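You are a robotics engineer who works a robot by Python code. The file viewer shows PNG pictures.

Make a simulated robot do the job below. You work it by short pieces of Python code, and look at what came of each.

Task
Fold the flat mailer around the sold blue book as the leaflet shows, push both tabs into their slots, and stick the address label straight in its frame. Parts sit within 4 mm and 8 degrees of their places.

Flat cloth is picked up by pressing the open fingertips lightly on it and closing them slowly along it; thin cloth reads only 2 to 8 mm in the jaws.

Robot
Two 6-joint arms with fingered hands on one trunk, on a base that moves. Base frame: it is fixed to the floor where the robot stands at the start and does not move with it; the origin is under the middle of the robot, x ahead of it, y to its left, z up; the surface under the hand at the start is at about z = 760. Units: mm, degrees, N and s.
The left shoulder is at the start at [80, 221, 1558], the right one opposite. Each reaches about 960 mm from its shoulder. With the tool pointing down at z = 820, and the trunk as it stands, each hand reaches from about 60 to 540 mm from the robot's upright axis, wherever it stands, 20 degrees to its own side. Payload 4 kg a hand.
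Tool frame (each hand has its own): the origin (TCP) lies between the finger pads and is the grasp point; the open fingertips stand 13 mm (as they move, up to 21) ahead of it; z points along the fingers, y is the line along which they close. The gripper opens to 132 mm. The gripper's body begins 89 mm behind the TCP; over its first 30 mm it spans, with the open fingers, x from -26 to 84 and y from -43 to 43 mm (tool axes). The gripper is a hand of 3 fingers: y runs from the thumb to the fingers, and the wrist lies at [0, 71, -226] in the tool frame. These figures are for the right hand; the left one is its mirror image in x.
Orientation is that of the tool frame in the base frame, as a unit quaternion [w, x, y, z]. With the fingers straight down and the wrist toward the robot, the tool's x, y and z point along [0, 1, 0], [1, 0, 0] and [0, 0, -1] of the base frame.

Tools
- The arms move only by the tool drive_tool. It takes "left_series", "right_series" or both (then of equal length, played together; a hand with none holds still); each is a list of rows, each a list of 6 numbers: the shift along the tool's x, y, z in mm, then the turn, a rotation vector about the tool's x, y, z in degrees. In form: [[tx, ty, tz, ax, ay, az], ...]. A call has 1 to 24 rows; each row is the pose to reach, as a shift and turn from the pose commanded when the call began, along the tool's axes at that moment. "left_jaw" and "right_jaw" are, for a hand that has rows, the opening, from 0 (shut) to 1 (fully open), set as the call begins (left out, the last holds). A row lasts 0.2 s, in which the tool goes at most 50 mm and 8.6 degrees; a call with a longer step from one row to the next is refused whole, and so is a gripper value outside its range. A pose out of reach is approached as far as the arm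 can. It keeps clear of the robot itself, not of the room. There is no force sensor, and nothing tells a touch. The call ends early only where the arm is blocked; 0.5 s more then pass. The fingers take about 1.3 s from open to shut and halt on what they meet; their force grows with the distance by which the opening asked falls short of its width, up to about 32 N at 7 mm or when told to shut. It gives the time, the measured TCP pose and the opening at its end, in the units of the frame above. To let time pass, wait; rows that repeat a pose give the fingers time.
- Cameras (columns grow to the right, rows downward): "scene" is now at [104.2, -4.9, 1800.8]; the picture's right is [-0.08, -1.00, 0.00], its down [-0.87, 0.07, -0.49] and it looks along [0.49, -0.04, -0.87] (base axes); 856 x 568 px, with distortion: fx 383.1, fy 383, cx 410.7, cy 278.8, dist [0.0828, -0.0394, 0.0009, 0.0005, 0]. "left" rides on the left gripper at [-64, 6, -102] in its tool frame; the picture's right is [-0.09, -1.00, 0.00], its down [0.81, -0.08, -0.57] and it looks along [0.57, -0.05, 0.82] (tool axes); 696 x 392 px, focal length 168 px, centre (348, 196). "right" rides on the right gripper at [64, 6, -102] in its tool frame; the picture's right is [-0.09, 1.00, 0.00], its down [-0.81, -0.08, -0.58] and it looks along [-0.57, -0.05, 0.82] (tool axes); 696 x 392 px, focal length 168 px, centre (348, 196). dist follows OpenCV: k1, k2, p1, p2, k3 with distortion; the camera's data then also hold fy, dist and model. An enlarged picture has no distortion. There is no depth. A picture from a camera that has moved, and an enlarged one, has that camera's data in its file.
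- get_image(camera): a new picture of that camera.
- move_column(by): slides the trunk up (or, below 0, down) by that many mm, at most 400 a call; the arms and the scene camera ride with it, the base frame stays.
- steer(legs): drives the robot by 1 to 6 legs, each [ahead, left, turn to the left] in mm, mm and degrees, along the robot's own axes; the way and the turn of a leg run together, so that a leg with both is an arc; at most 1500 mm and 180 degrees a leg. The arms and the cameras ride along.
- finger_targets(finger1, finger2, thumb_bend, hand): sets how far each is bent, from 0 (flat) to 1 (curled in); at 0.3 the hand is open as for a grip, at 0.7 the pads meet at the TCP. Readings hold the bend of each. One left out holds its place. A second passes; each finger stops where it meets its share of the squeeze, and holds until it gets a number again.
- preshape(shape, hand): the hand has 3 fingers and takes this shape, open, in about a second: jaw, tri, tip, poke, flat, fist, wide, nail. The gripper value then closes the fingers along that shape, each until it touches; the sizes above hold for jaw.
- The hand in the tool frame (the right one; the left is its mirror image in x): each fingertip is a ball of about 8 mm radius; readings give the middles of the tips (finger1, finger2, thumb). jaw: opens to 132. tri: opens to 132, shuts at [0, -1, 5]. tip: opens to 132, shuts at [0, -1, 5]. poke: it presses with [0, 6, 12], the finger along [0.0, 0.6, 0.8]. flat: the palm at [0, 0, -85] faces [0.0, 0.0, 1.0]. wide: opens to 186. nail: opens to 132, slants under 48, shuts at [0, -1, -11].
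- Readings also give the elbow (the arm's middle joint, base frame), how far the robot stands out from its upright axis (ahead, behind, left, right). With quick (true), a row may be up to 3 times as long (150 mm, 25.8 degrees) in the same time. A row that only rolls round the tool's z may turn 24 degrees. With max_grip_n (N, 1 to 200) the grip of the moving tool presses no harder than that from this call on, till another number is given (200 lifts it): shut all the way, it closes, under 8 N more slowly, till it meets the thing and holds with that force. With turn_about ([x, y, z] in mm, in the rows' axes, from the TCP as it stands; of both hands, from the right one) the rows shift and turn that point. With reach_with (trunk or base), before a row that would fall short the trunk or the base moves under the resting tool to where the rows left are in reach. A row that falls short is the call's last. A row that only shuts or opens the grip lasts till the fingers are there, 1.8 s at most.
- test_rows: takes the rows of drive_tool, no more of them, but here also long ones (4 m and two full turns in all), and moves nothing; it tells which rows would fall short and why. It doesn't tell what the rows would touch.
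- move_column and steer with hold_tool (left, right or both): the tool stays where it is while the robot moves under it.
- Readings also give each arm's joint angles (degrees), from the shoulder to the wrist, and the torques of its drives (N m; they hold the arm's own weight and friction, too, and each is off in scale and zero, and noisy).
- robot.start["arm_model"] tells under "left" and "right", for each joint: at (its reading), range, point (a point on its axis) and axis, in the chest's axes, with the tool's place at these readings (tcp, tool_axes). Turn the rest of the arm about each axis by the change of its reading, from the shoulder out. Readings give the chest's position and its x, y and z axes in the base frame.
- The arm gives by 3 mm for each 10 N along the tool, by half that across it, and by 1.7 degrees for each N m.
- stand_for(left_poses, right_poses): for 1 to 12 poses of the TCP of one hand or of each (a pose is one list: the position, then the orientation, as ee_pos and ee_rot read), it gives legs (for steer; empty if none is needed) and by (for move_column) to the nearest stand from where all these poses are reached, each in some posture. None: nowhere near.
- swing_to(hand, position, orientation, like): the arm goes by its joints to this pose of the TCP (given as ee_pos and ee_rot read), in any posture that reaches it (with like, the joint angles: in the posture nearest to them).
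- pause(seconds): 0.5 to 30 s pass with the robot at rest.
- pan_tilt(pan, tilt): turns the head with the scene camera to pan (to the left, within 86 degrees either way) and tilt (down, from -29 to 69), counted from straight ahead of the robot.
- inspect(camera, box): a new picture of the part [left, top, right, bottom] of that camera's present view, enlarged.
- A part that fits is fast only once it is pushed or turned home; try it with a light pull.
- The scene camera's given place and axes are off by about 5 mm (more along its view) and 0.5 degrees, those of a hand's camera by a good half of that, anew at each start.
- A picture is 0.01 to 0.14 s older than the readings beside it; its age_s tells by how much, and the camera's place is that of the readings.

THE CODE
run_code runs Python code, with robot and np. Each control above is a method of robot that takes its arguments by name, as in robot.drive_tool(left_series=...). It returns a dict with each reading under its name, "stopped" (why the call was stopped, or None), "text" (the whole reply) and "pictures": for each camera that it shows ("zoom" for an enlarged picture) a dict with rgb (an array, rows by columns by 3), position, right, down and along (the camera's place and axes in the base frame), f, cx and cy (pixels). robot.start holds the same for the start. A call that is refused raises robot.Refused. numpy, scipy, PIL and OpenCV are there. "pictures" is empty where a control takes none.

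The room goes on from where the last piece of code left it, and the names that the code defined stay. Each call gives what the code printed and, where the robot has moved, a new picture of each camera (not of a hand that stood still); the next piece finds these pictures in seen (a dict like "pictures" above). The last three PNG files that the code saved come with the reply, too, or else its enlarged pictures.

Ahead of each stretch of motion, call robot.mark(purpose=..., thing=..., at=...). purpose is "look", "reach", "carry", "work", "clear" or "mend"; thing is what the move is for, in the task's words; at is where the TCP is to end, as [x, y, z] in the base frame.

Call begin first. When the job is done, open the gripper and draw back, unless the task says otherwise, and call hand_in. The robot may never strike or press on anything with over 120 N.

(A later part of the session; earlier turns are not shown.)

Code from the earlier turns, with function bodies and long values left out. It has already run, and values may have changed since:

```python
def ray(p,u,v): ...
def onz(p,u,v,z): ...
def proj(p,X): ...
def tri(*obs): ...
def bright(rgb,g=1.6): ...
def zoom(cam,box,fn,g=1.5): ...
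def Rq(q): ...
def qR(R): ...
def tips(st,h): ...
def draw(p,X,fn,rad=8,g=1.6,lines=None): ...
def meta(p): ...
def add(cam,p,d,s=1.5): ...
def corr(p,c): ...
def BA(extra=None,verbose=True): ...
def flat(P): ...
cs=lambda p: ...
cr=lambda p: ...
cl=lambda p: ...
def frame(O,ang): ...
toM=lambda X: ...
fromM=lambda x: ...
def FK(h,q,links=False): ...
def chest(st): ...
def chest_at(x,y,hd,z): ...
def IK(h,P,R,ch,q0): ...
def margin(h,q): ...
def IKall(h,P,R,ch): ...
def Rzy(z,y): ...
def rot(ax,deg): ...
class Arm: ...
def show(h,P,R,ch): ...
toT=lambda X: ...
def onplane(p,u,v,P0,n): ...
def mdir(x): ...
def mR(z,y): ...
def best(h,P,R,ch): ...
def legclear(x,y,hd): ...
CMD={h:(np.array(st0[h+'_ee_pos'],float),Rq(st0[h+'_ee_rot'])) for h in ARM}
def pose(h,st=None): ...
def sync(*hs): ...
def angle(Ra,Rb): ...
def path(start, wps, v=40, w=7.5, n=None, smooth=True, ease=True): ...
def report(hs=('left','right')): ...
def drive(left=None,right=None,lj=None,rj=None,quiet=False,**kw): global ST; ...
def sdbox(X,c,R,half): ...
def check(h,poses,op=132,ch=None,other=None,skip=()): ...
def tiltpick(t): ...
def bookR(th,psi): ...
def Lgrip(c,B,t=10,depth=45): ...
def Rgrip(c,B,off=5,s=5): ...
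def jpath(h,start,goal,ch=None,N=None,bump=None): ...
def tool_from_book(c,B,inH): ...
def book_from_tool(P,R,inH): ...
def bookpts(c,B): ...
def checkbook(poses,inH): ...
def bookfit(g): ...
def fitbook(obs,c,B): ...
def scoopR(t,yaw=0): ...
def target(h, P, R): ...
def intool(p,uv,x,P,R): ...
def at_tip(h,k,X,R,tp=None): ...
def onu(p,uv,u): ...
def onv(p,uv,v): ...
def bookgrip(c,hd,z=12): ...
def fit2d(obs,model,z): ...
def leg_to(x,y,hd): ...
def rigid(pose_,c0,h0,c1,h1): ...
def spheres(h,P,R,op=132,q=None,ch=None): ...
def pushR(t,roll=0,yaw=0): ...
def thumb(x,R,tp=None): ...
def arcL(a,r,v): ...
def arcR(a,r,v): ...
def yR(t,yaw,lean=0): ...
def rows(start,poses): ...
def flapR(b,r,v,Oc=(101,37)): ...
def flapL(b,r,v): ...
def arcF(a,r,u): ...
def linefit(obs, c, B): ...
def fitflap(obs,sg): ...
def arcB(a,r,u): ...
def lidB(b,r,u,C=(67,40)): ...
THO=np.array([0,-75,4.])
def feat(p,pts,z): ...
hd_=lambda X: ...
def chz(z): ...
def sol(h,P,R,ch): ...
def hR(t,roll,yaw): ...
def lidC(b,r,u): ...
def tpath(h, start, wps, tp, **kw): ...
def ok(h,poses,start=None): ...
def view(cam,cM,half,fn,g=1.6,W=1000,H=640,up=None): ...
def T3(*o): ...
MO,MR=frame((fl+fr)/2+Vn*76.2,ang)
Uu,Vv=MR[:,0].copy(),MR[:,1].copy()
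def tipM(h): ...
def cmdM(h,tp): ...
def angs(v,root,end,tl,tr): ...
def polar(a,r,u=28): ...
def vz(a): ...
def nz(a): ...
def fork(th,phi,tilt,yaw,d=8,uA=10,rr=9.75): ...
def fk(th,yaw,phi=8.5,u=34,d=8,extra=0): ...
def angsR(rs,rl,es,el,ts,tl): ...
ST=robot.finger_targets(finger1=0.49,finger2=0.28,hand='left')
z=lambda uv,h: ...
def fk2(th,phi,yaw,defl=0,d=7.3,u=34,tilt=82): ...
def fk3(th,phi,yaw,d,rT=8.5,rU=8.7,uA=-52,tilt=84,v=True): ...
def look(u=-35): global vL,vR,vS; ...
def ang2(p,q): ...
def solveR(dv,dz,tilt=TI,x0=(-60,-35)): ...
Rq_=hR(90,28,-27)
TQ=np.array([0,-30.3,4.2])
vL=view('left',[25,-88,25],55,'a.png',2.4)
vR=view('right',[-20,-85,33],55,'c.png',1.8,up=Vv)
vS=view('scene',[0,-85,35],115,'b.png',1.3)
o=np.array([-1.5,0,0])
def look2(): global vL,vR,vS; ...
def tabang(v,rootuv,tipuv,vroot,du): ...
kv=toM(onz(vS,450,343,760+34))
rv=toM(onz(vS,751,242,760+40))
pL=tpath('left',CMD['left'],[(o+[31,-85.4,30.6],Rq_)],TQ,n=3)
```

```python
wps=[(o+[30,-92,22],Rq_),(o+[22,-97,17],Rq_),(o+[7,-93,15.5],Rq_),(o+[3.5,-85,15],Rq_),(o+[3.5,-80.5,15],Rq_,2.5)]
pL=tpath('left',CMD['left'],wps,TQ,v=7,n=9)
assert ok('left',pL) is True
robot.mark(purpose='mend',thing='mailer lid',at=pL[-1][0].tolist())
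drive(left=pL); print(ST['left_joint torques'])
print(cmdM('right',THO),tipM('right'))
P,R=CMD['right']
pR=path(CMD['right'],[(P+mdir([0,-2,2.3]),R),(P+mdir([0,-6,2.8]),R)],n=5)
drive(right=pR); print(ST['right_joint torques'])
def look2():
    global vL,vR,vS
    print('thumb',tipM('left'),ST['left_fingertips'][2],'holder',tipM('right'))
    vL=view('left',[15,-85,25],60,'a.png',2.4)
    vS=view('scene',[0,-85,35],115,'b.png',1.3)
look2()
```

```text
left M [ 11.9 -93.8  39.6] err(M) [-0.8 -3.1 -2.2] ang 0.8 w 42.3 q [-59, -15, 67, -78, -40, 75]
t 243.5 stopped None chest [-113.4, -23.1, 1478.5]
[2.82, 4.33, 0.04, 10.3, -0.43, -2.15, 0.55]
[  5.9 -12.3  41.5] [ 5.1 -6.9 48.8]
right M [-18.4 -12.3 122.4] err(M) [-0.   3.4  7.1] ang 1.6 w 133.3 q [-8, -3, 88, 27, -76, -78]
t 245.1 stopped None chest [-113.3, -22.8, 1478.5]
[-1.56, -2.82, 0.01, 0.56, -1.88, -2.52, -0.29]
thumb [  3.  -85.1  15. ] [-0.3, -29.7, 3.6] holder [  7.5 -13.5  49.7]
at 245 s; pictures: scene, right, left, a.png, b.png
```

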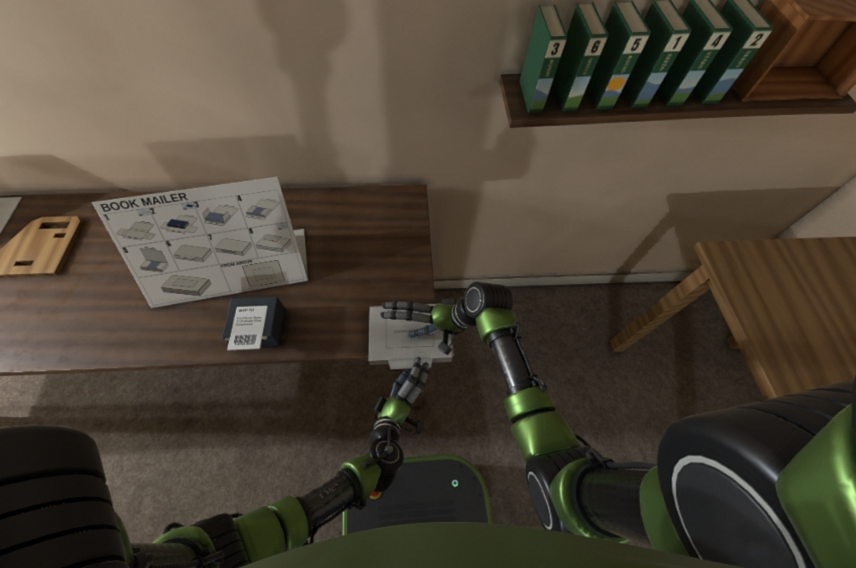

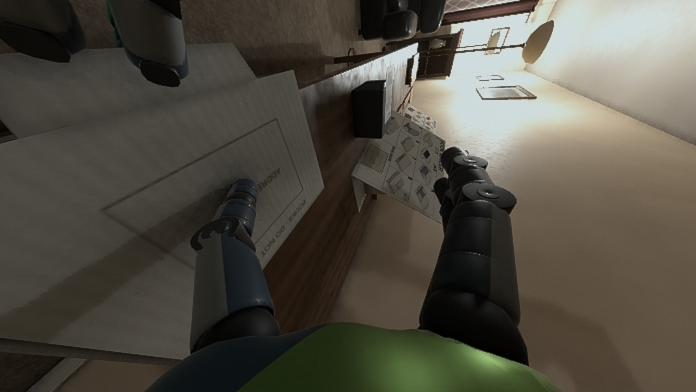

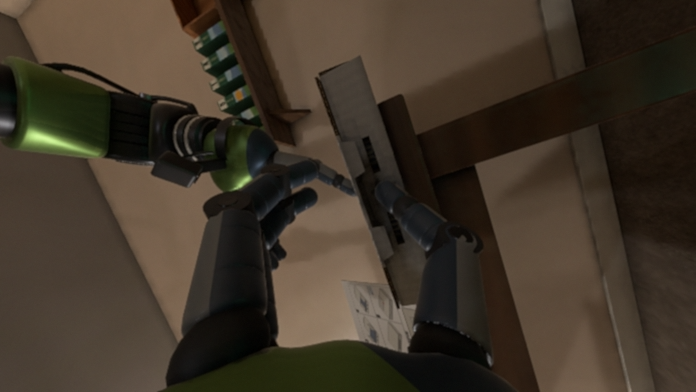

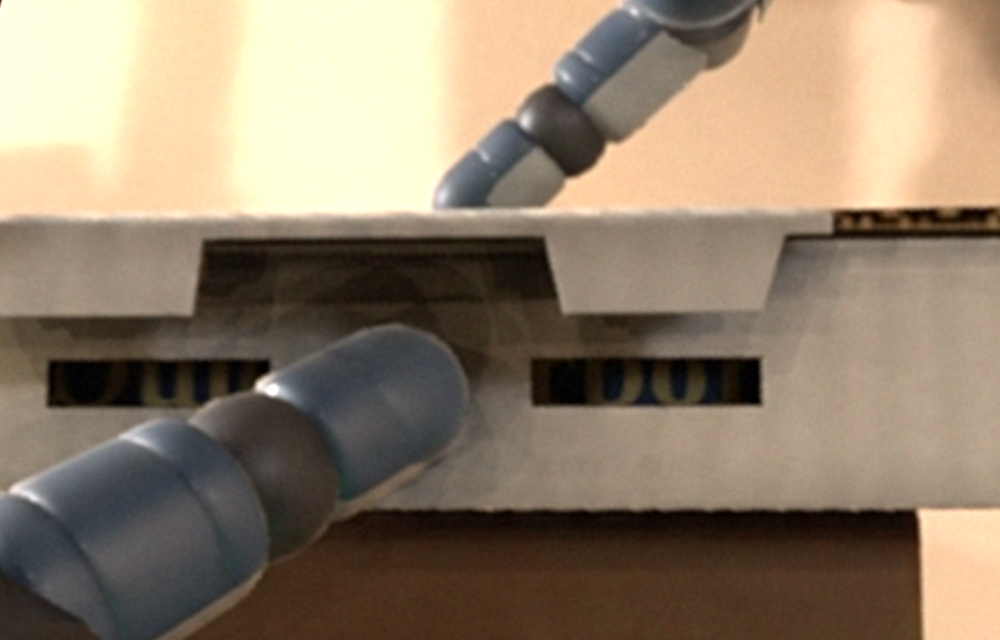

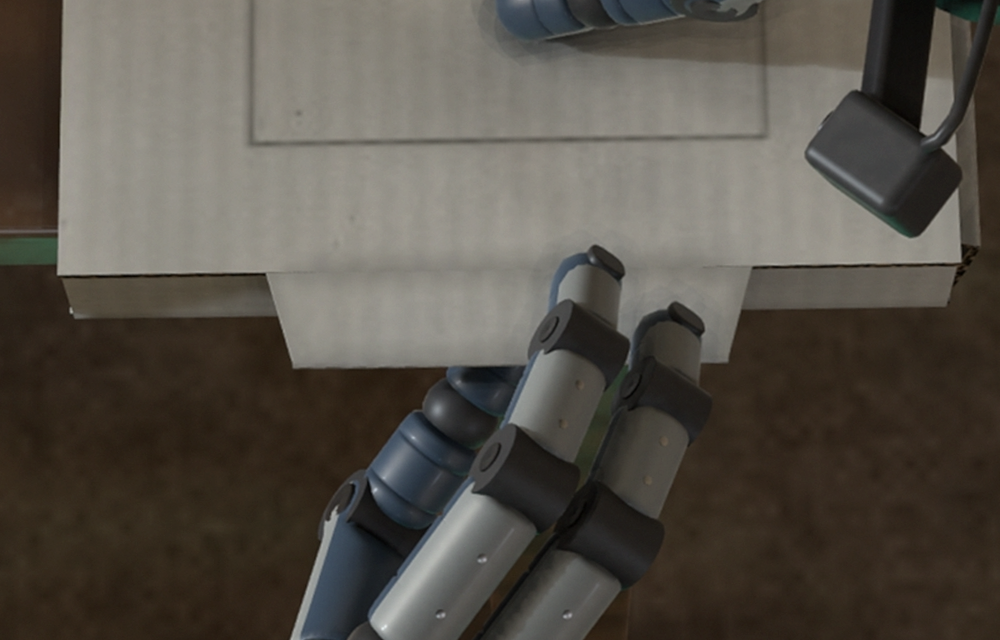

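```python
kv=toM(onz(vS,400,367,760+35.5)); print('seam',kv)
rv=toM(onz(vS,751,267,760+39.5)); rl=toM(onz(vS,266,272,760+39.5)); print('root',rv,rl)
eR=T3((vS,729,362),(vL,834,233)); print('endR',eR)
a=onv(vL,(845,208),rv[1]); b=onv(vL,(833,216),kv[1]+0.6); print('lid top',a,'seam',b,ang2(a,b))
print(tabang(vL,(203,241),(194,317),kv[1],-2)); print(tabang(vL,(785,236),(766,312),kv[1]+0.6,-2)); print(tabang(vL,(544,237),(561,313),kv[1]+0.3,2))
wb=toM(onz(vS,860,307,760+1.5)); wl=toM(onz(vS,160,317,760+1.5)); print('wall foot',wb,wl)
for nm,uv,v in (('R tl',(532,359),-72),('R bl',(532,405),-72),('R tr',(762,358),-71.7),('R br',(762,405),-71.7),('L tl',(48,360),-72.7),('L bl',(48,407),-72.7),('foot',(860,510),-71.5),('top',(900,238),-71.5)): print(nm,onv(vL,uv,v))
print('cam',toM(vL['position']))
```

```text
seam [-22.9 -96.4  35.5]
root [ 57.7 -73.8  39.5] [-53.7 -74.7  39.5]
endR (array([ 52.4, -94.8,  33.8]), [0.2, 0.2])
lid top [ 59.1 -73.8  40.1] seam [ 51.8 -95.8  35.6] (11.6, 22.4)
(array([-17.6, -96.4,  33.2]), (1.1, 111.0, array([-19.6, -93.3,  25. ])))
(array([ 46.6, -95.8,  33.4]), (3.7, 107.0, array([ 44.6, -93.2,  25. ])))
(array([ 20.4, -96.1,  33.4]), (1.2, 111.0, array([ 22.4, -93. ,  25.3])))
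wall foot [ 85.5 -71.3   1.5] [-81.4 -73.4   1.5]
R tl [ 18.6 -72.   20.7]
R bl [ 18.6 -72.   14.6]
R tr [ 48.6 -71.7  20.8]
R br [ 48.5 -71.7  14.6]
L tl [-46.2 -72.7  20.6]
L bl [-46.  -72.7  14.3]
foot [ 60.9 -71.5   1.1]
top [ 66.8 -71.5  36.4]
cam [  21.1 -213.4   17. ]
at 245 s; pictures: none, as the robot has not moved
```

```python
Rw=hR(96,38,-28); TQ=np.array([0,-30.6,4.2])
def nailpts(R):
    z=R[:,2]@MR; y=R[:,1]@MR; x=R[:,0]@MR; c,s=np.cos(np.radians(33)),np.sin(np.radians(33))
    l=z*c+y*s; m=z*s-y*c
    return np.array([9.5*m+a*l+b*x for a in(-3,6) for b in(-4,4)])
print(nailpts(Rq_)); print(nailpts(Rw))
H0=np.array([0,-73.9,38.3])
def foldpos(phi,rc,R=Rw,u=2.5):
    Np=nailpts(R); ext=-(Np@nz(phi)); i=ext.argmax(); rho=max(ext[i],8)
    C=H0+(rc-Np[i]@vz(phi))*vz(phi)+(1.75+rho)*nz(phi); C[0]=u; return C
for ph in (42,50,60,70,80,90): print(ph,foldpos(ph,17.5))
o2=np.array([-1.5,-0.5,0.3])
wps=[([2,-98,15],Rq_,8),([2,-111,24],hR(93,33,-27),9),([2,-112,40],Rw,9),(o2+[2.5,-104,45],Rw,5),(o2+[2.5,-100,39],Rw),(o2+foldpos(42,17.5),Rw),(o2+foldpos(57,17.5),Rw)]
pL=tpath('left',CMD['left'],wps,TQ,v=3.5)
for P,R in pL: print(toM(P+R@TQ))
P,R=CMD['right']; pR=path(CMD['right'],[(P+mdir([0,1,-2.8]),R)],n=3)
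print(len(pL),ok('left',pL)); check('left',pL,44,other=(pR,132),skip=('strip','book'))
```

```text
[[  0.3   2.8 -10.4]
 [ -6.    6.   -6.6]
 [  5.8   8.5  -6. ]
 [ -0.5  11.7  -2.3]]
[[-0.7  4.6 -9.7]
 [-6.5  7.1 -4.8]
 [ 5.3  9.4 -5.1]
 [-0.5 11.9 -0.2]]
42 [  2.5 -92.6  37.6]
50 [  2.5 -95.9  31.1]
60 [  2.5 -93.6  29.1]
70 [  2.5 -93.4  22.6]
80 [  2.5 -90.6  21.5]
90 [  2.5 -87.6  21. ]
[  1.9 -84.7  14.7]
[  2.  -92.3  14.9]
[  2.  -99.7  15.2]
[   2.  -108.1   19.8]
[   2.  -111.3   26.6]
[   2.  -111.9   36.3]
[   1.9 -111.2   41.8]
[   1.2 -106.5   44.8]
[   1.  -103.5   44.6]
[   1.  -101.8   41.1]
[  1.  -99.6  39. ]
[  1.  -95.5  38.5]
[  1.  -93.1  37.9]
[  1.  -93.2  35.7]
[  1.  -94.   31.9]
[  1.  -94.8  29.9]
16 True
left 16 rows; margin (36, 5, [-71, -16, 65, -83, -55, 81]) jump 5 end [-66, -13, 60, -89, -52, 83] {'table': (26, 0, 10), 'hand': (48, 8, (0, 19))}
at 245 s; pictures: scene
```

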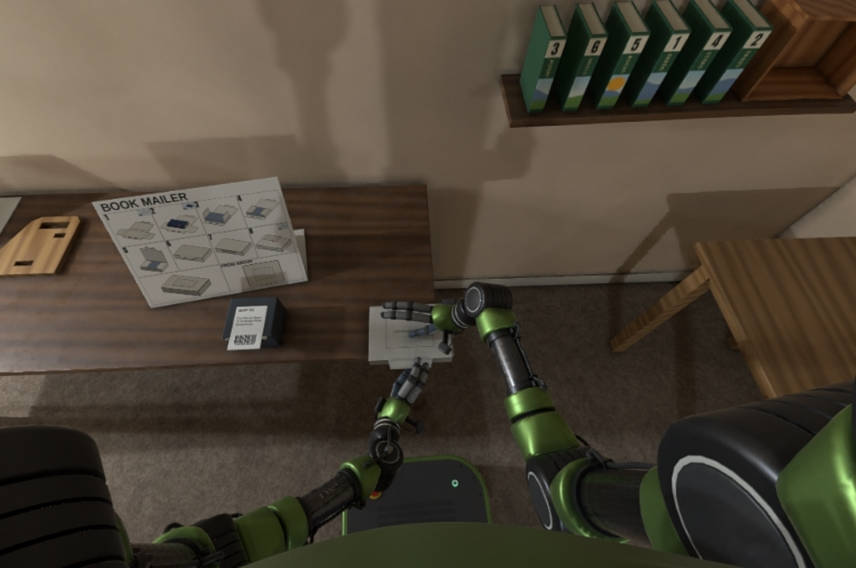

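```python
wps=[([2,-98,15],Rq_,8),([2,-111,24],hR(93,33,-27),9),([2,-112,39],Rw,9),([1.5,-106,46],Rw,6),([1.5,-102,43],Rw),([1.5,-99.5,35.5],Rw),([1.5,-96.3,30.2],Rw),([1.5,-93.5,26.5],Rw)]
pL=tpath('left',CMD['left'],wps,TQ,v=3.5)
assert ok('left',pL) is True
robot.mark(purpose='work',thing='tabs',at=pL[-1][0].tolist())
drive(left=pL,right=pR); print(ST['left_joint torques'])
def look2():
    global vL,vR,vS
    print('thumb',tipM('left'),ST['left_fingertips'][2],'holder',tipM('right'))
    vL=view('left',[18,-80,22],50,'a.png',2.6)
    vS=view('scene',[0,-85,35],115,'b.png',1.3)
look2()
```

```text
left M [  16.5 -111.1   52.1] err(M) [ 1.5 -2.8  2.1] ang 0.5 w 40.3 q [-68, -13, 60, -88, -54, 84]
right M [-17.  -13.5 120.1] err(M) [1.4 1.2 7.6] ang 1.4 w 129.8 q [-8, -3, 87, 26, -77, -78]
t 248.8 stopped None chest [-115.2, -22.6, 1478.3]
[0.89, 2.7, 0.37, 2.84, 0.36, 0.95, -0.2]
thumb [  4.6 -98.7  33.2] [0.7, -25.3, 3.3] holder [  8.8 -15.2  49.1]
at 249 s; pictures: scene, left, a.png, b.png
```

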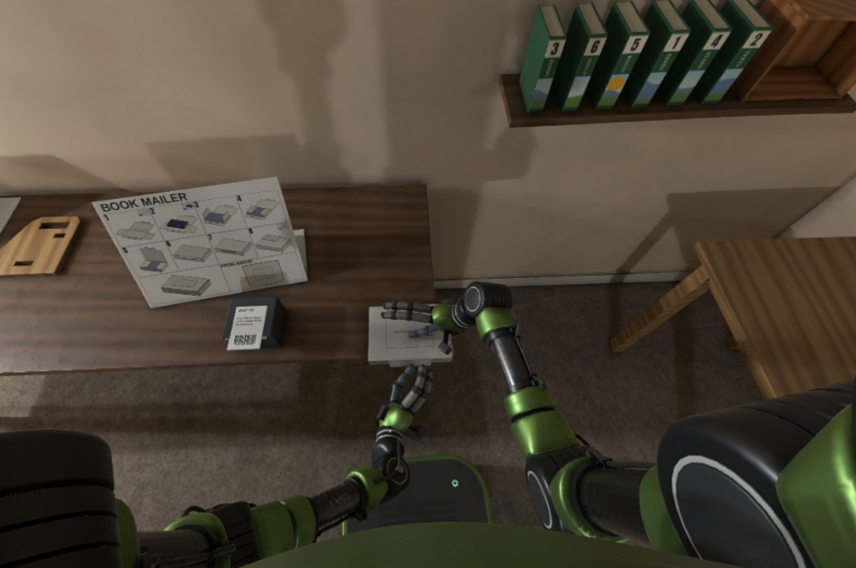

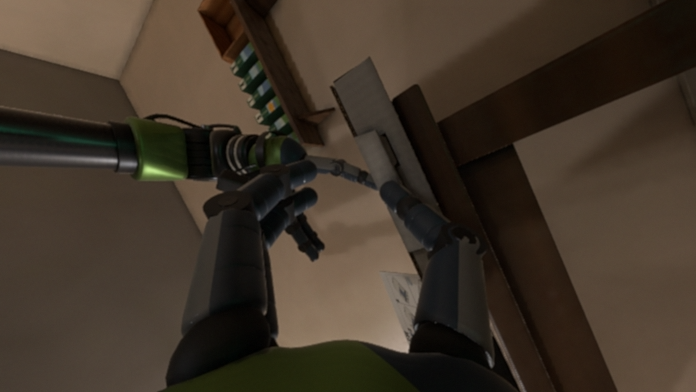

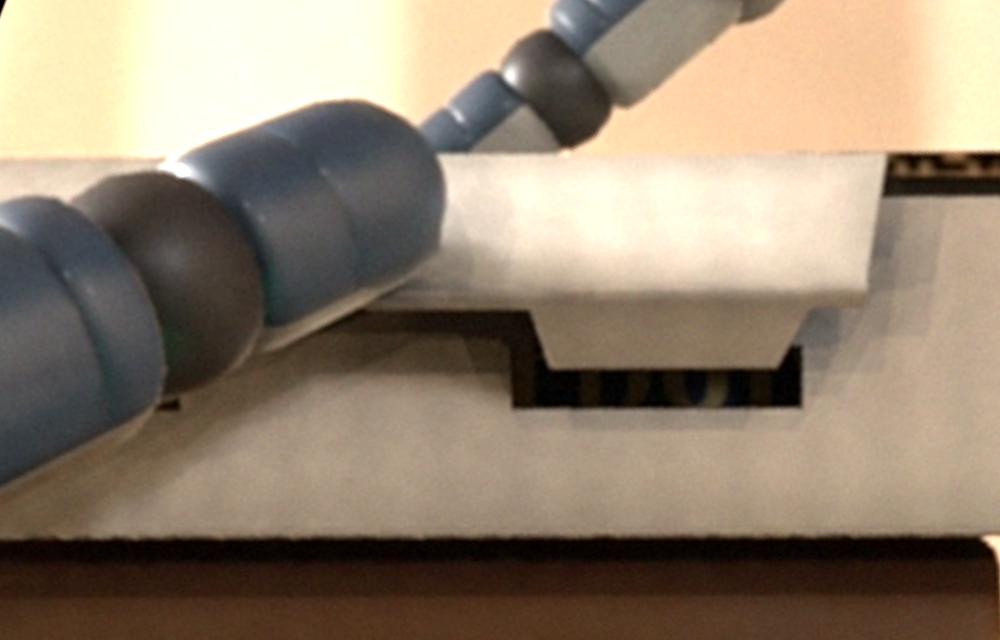

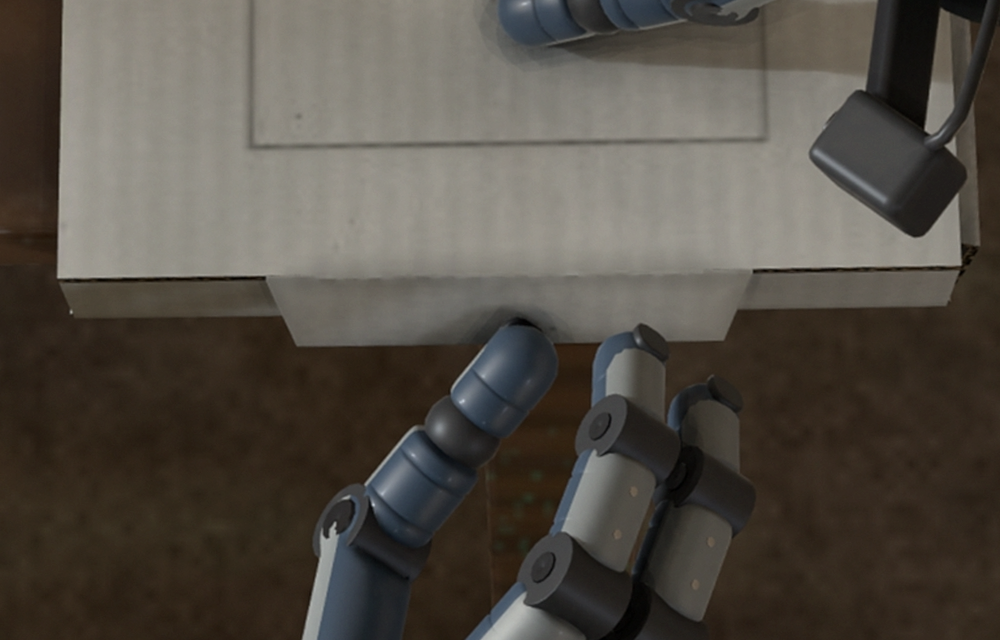

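```python
rR=T3((vS,752,270),(vL,885,153)); eR=T3((vS,723,340),(vL,866,291)); print(rR,eR,ang2(rR[0],eR[0]))
print('cam',toM(vL['position']))
print(tabang(vL,(807,307),(781,369),eR[0][1]+1.2,-2)); print(tabang(vL,(528,309),(552,369),eR[0][1]+0.9,2))
for nm,uv,v in (('R bl',(513,407),-72),('R tr',(802,346),-71.7),('R br',(802,407),-71.7),('foot',(860,537),-71.5)): print(nm,onv(vL,uv,v))
```

```text
(array([ 58.3, -74.7,  39.7]), [0.4, 0.4]) (array([ 52.6, -86.6,  23.5]), [0.9, 0.9]) (53.8, 20.1)
cam [  21.9 -222.7    4.4]
(array([ 48.2, -85.4,  22.1]), (5.7, 142.0, array([ 46.2, -78.5,  16.7])))
(array([ 21.4, -85.7,  22. ]), (2.2, 46.0, array([ 23.4, -91.8,  15.7])))
R bl [ 19.8 -72.   13.4]
R tr [ 50.2 -71.7  19.8]
R br [ 50.  -71.7  13.3]
foot [ 55.7 -71.5  -0.1]
at 249 s; pictures: none, as the robot has not moved
```

```python
c=cmdM('left',TQ)
pL=tpath('left',CMD['left'],[(c+[0,3.6,-2.8],Rw)],TQ,n=3)
drive(left=pL); print(ST['left_joint torques'])
look2()
vL2=view('left',[36,-76,19],22,'c.png',2.8)
```

```text
left M [  19.4 -106.9   49. ] err(M) [ 4.4 -2.2  1.8] ang 0.4 w 43.7 q [-67, -12, 58, -90, -53, 85]
t 250.2 stopped None chest [-114.7, -23.9, 1478.1]
[1.62, 2.25, 0.74, 4.04, 0.36, -0.35, -0.01]
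thumb [  5.3 -91.6  25.2] [0.3, -31.3, 4.2] holder [  9.  -15.5  49.3]
at 250 s; pictures: scene, left, a.png, b.png, c.png
```

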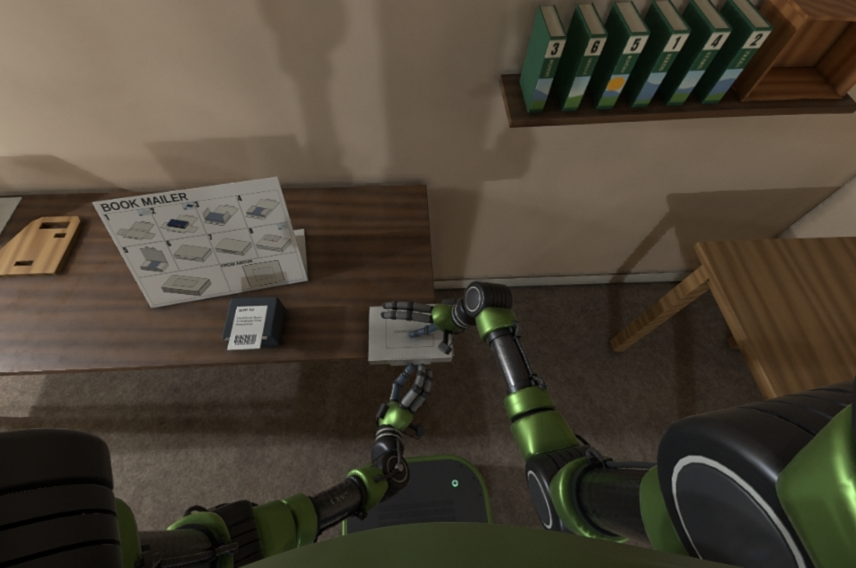

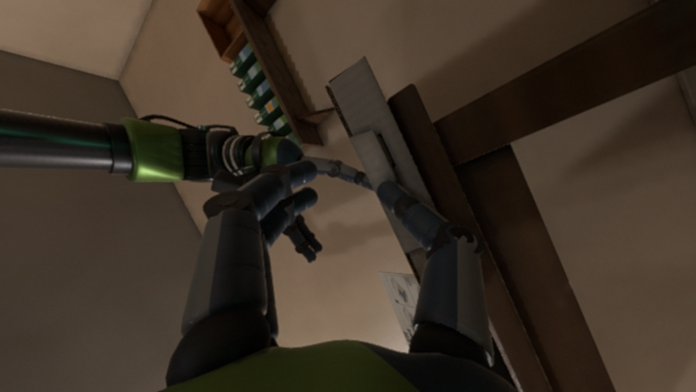

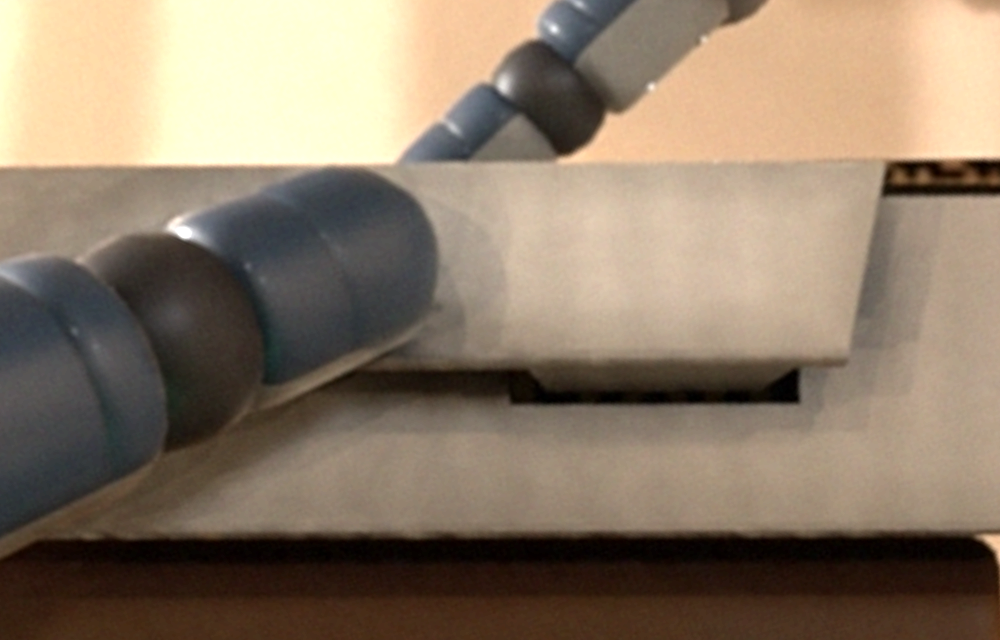

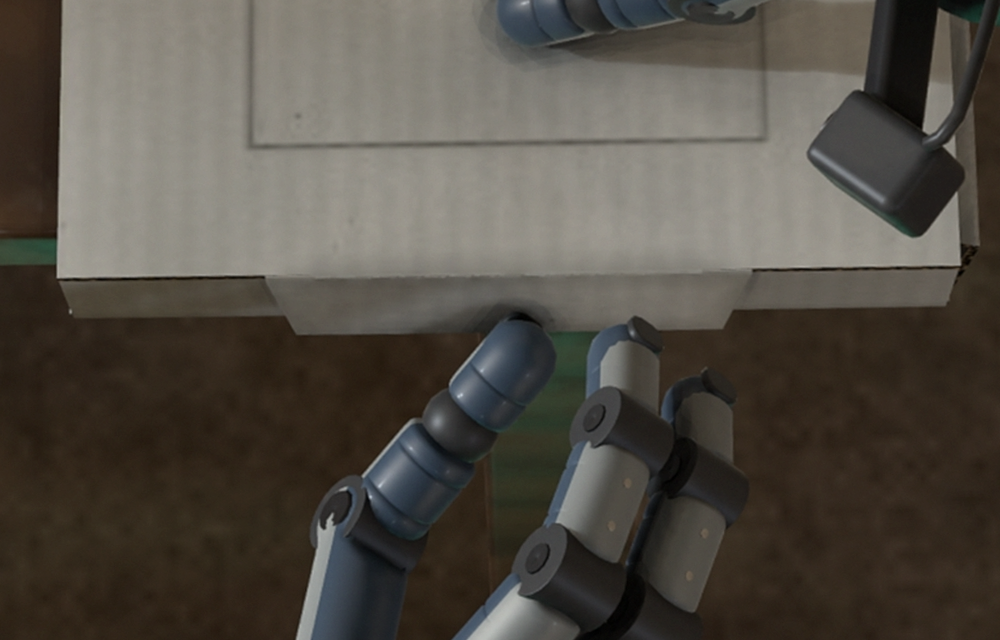

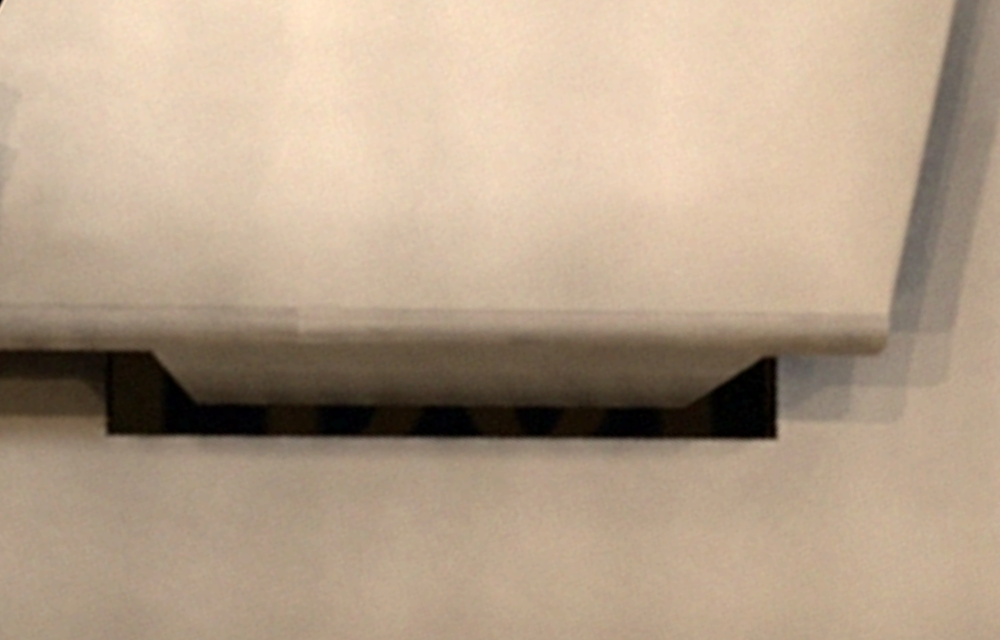

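```python
c=cmdM('left',TQ)
pL=tpath('left',CMD['left'],[(c+[0,3.5,-1.2],Rw),(c+[0,7.5,-1.6],Rw)],TQ,n=5)
drive(left=pL); print(ST['left_joint torques'])
look2()
vL2=view('left',[-35,-76,19],30,'c.png',2.8)
```

```text
left M [  16.4 -103.5   45.8] err(M) [ 1.4 -6.3  0.2] ang 0.3 w 42.0 q [-65, -12, 58, -90, -52, 84]
t 251.9 stopped None chest [-116.4, -22.8, 1478.8]
[2.82, 4.93, 0.38, 5.69, 0.43, -1.25, 0.25]
thumb [  3.8 -90.8  24.5] [0.0, -27.6, 3.2] holder [  8.8 -14.3  49.2]
at 252 s; pictures: scene, left, a.png, b.png, c.png
```

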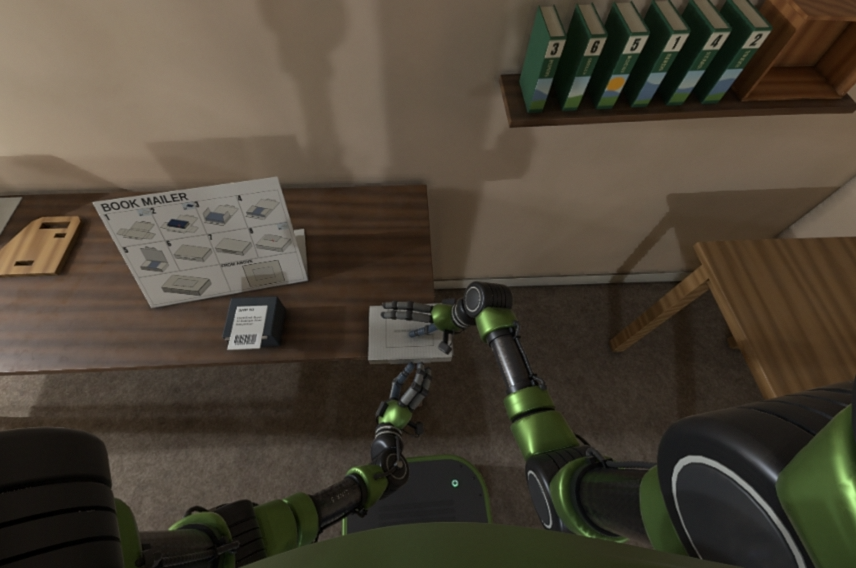

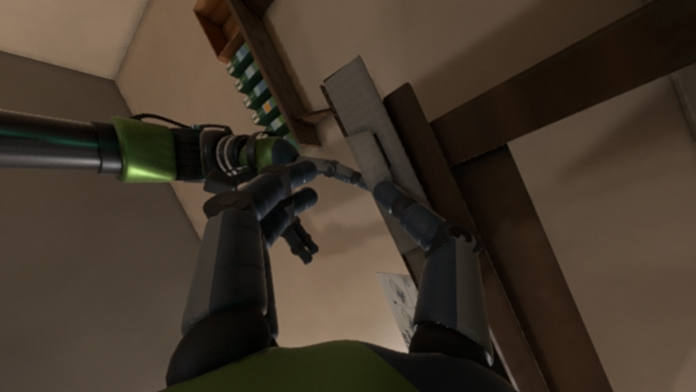

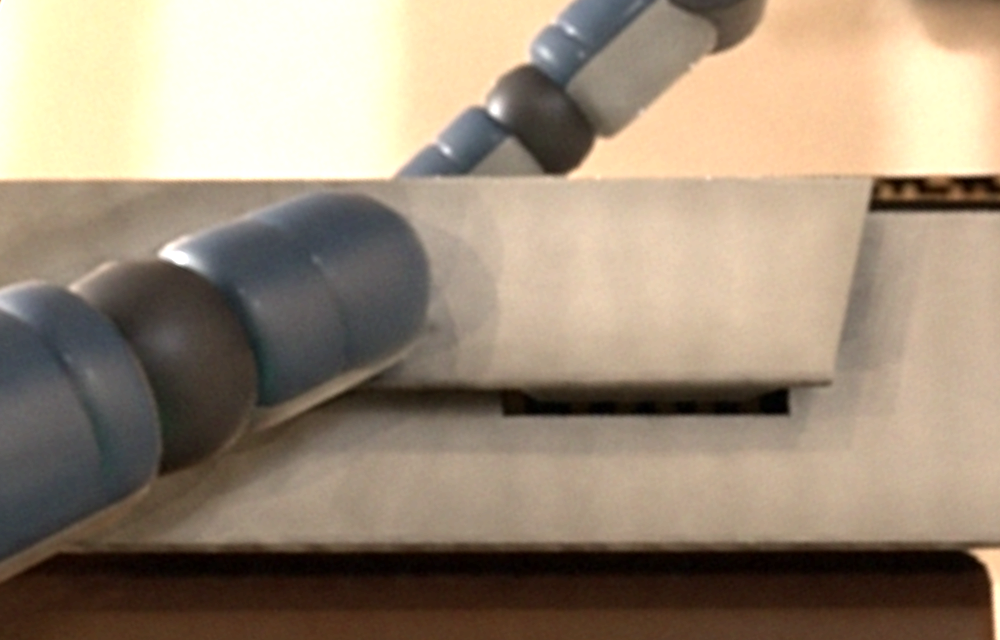

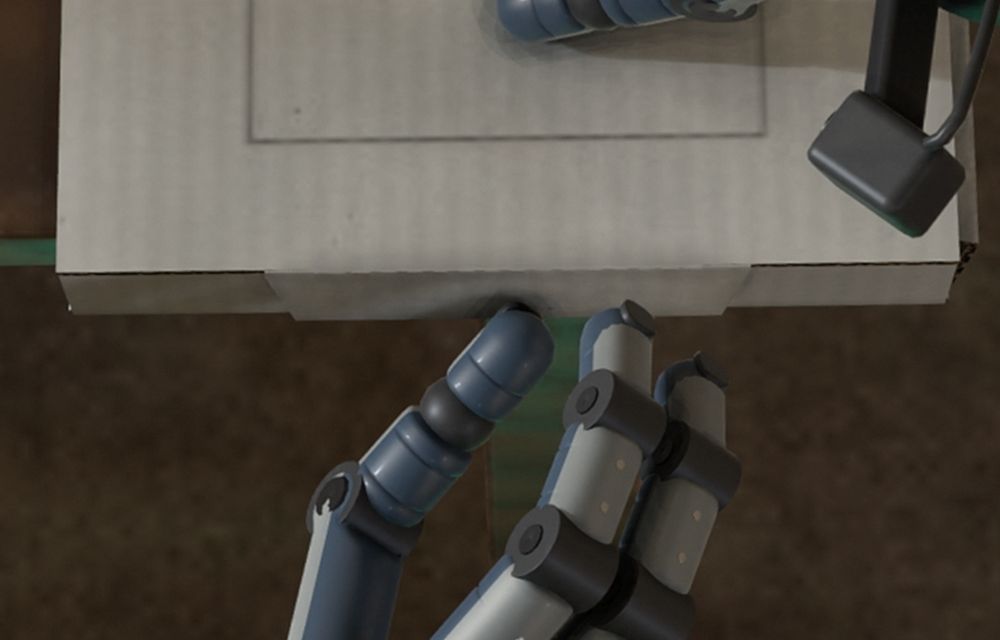

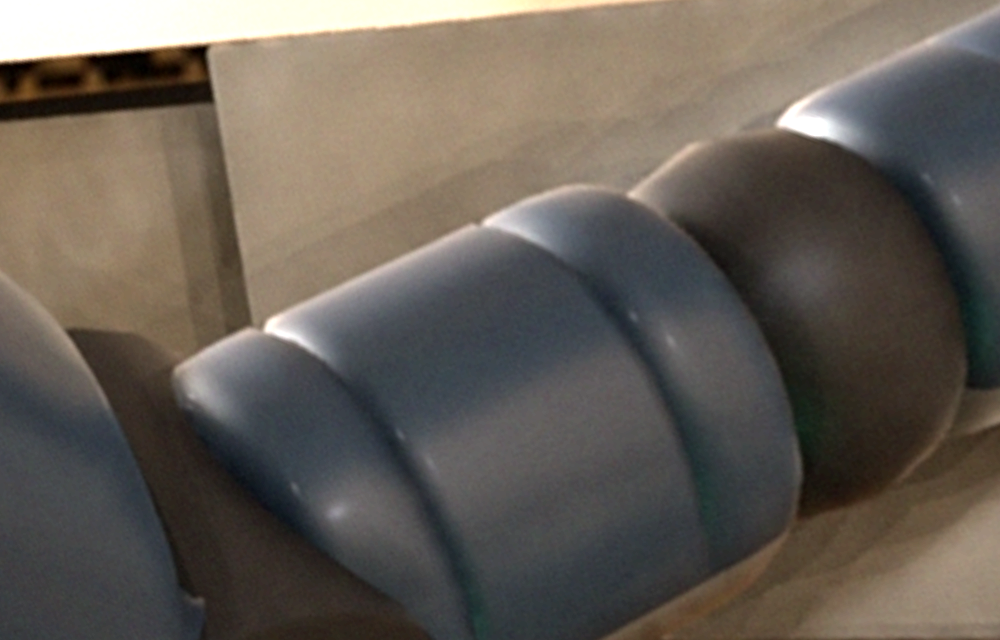

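```python
vL2=view('left',[36,-76,19],22,'a.png',3.2)
vS2=view('scene',[45,-78,28],28,'b.png',1.8)
vR2=view('right',[55,-78,30],30,'c.png',2.2,up=Vv)
```

```text
at 252 s; pictures: a.png, b.png, c.png
```

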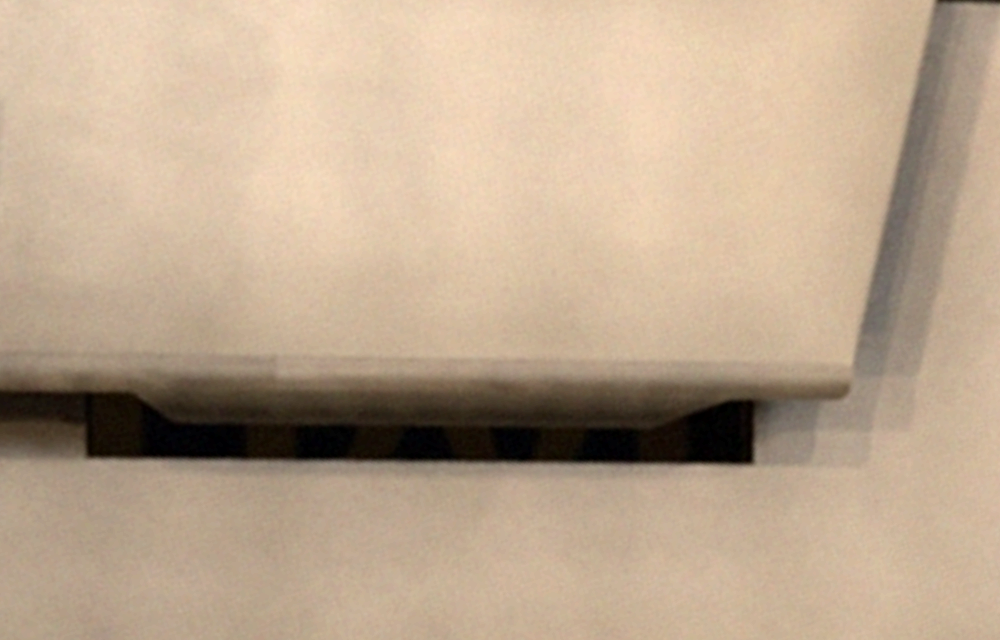

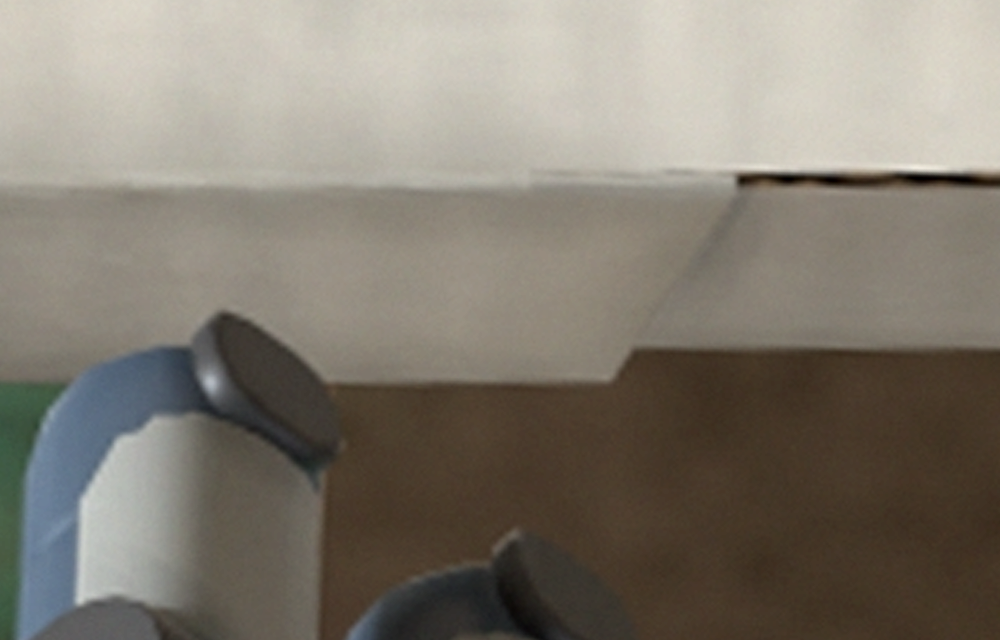

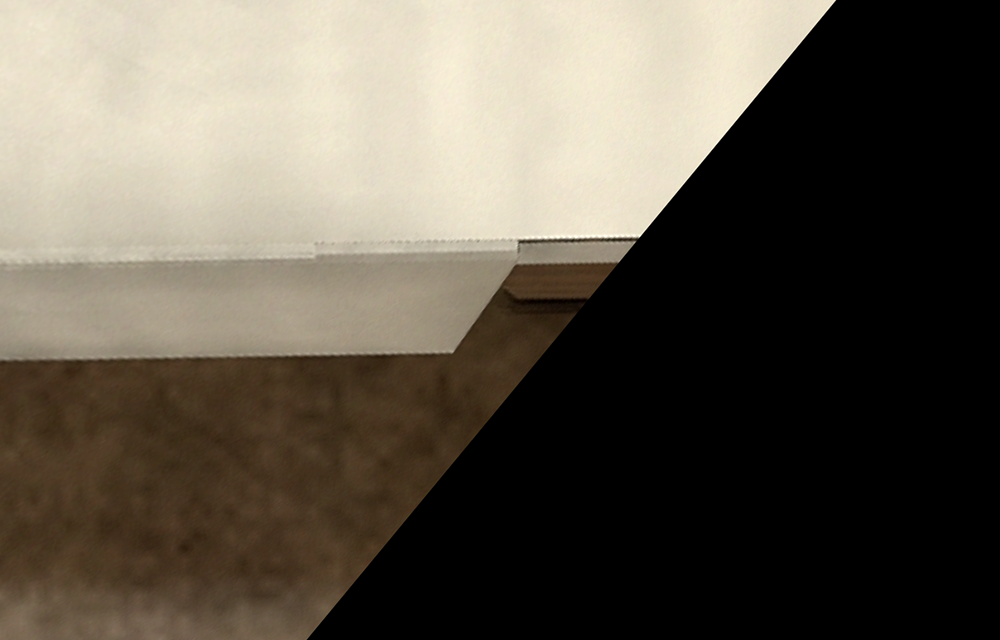

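```python
c=cmdM('left',TQ)
pL=tpath('left',CMD['left'],[(c+[0,6,-1.8],Rw)],TQ,n=5)
P,R=CMD['right']; pR=path(CMD['right'],[(P+mdir([0,-1.5,-0.5]),R)],n=5)
drive(left=pL,right=pR); print(ST['left_joint torques'])
look2()
vR2=view('right',[30,-78,30],45,'c.png',2.2,up=Vv)
```

```text
left M [ 14.8 -96.8  44.8] err(M) [-0.2 -5.7  1. ] ang 0.4 w 43.6 q [-64, -11, 57, -91, -51, 85]
right M [-18.5 -13.3 120.1] err(M) [-0.2  2.9  8.1] ang 1.9 w 130.7 q [-8, -3, 87, 27, -76, -78]
t 253.4 stopped None chest [-116.4, -22.4, 1478.9]
[3.11, 5.6, 1.14, 5.54, 0.51, -0.95, 0.17]
thumb [  0.2 -80.4  19.6] [0.2, -33.0, 5.2] holder [  6.8 -14.   49. ]
at 253 s; pictures: scene, left, a.png, b.png, c.png
```

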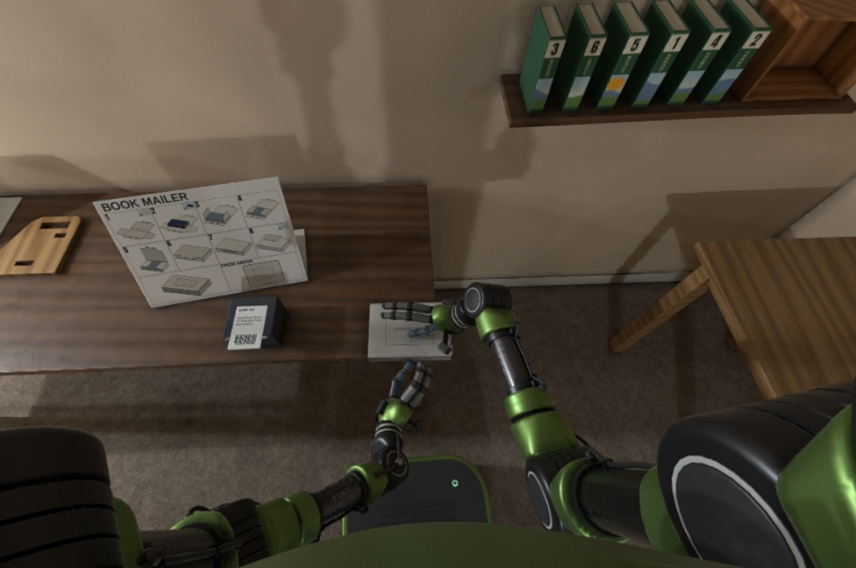

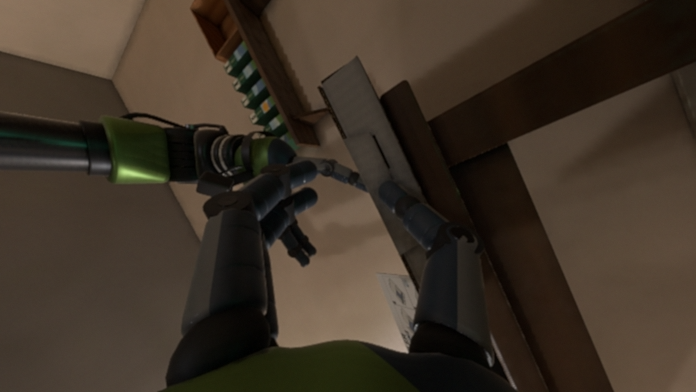

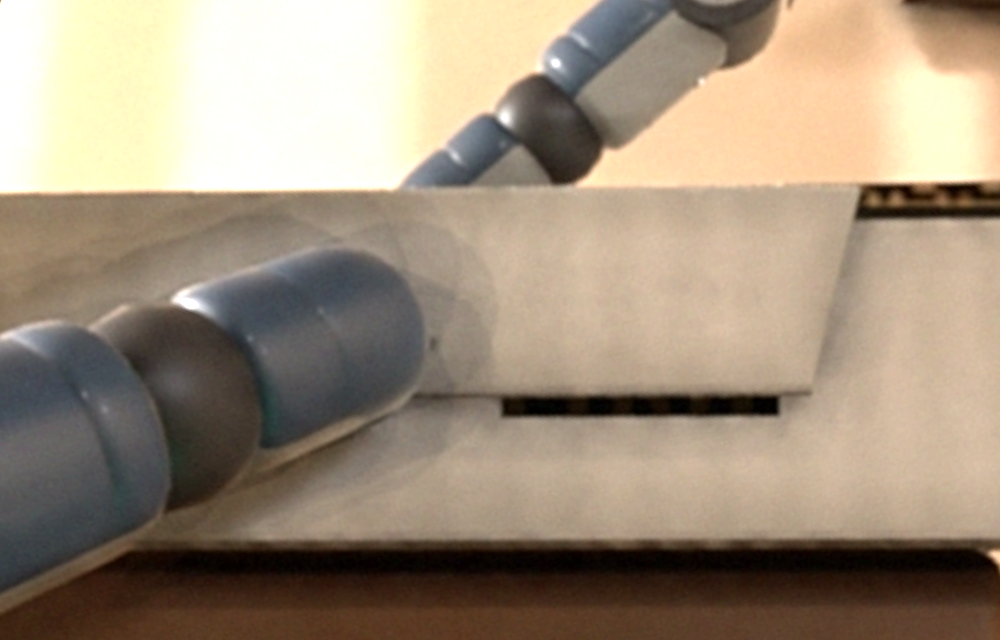

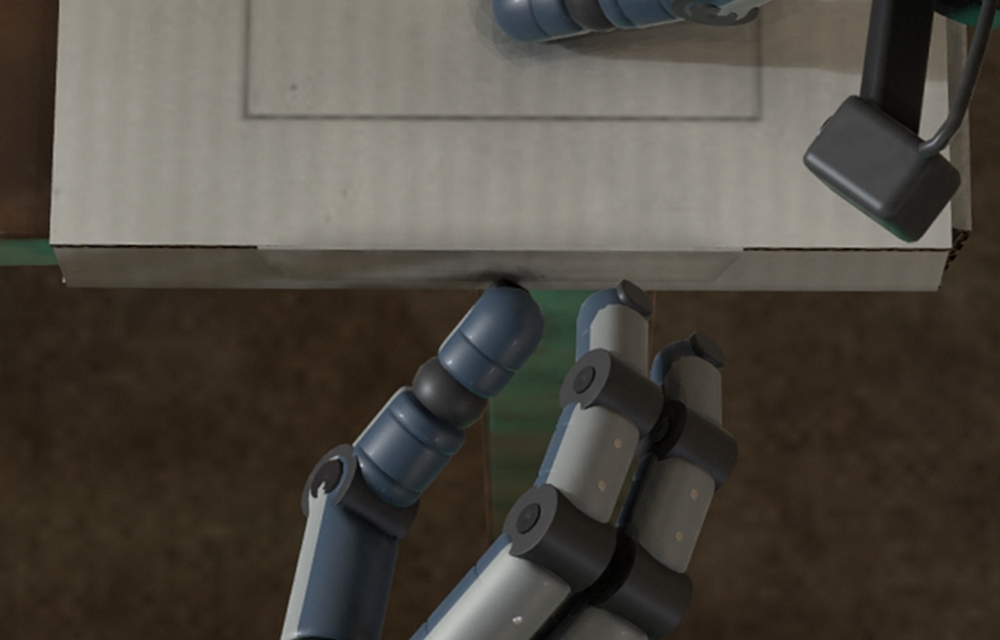

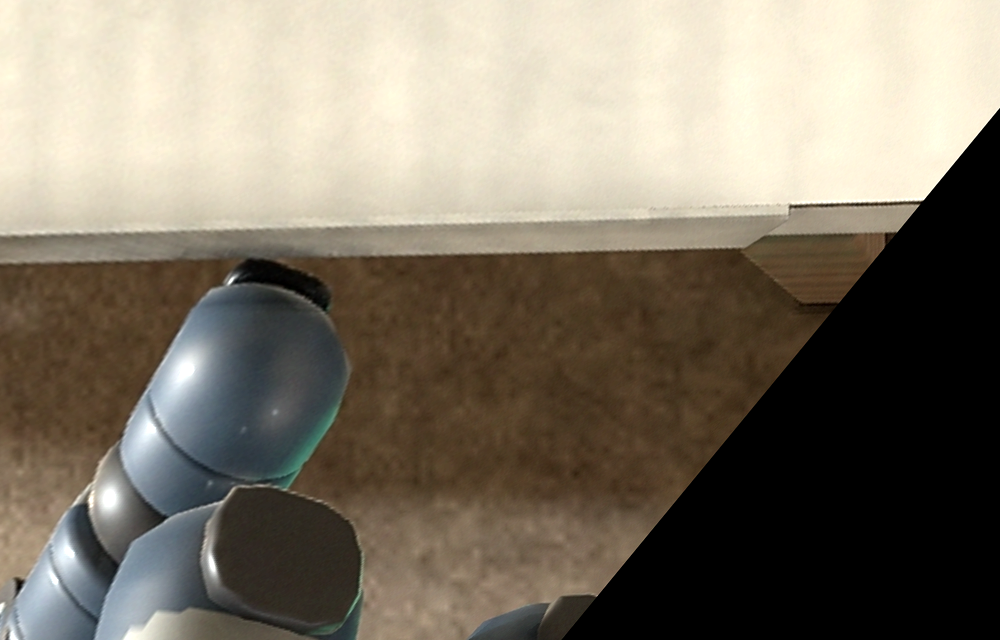

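```python
c=cmdM('left',TQ)
pL=tpath('left',CMD['left'],[(c+[0,-7,0],Rw,2.5),(c+[0,-24,0],Rw,6)],TQ,n=6)
robot.mark(purpose='clear',thing='tabs',at=pL[-1][0].tolist())
drive(left=pL); print(ST['left_joint torques'])
print('thumb',tipM('left'),'holder',tipM('right'))
vL=view('left',[0,-72,22],70,'a.png',2.6)
vS=view('scene',[0,-75,35],115,'b.png',1.3)
vR2=view('right',[30,-72,30],45,'c.png',2.2,up=Vv)
```

```text
left M [  16.6 -114.1   43.3] err(M) [ 1.7  1.1 -0.5] ang 0.2 w 42.9 q [-69, -12, 57, -89, -54, 86]
t 255.1 stopped None chest [-112.6, -24.2, 1477.4]
[0.55, 2.19, 0.59, 5.17, -0.53, -0.49, 0.14]
thumb [  2.2 -99.   19. ] holder [  7.4 -13.5  51.8]
at 255 s; pictures: scene, left, a.png, b.png, c.png
```

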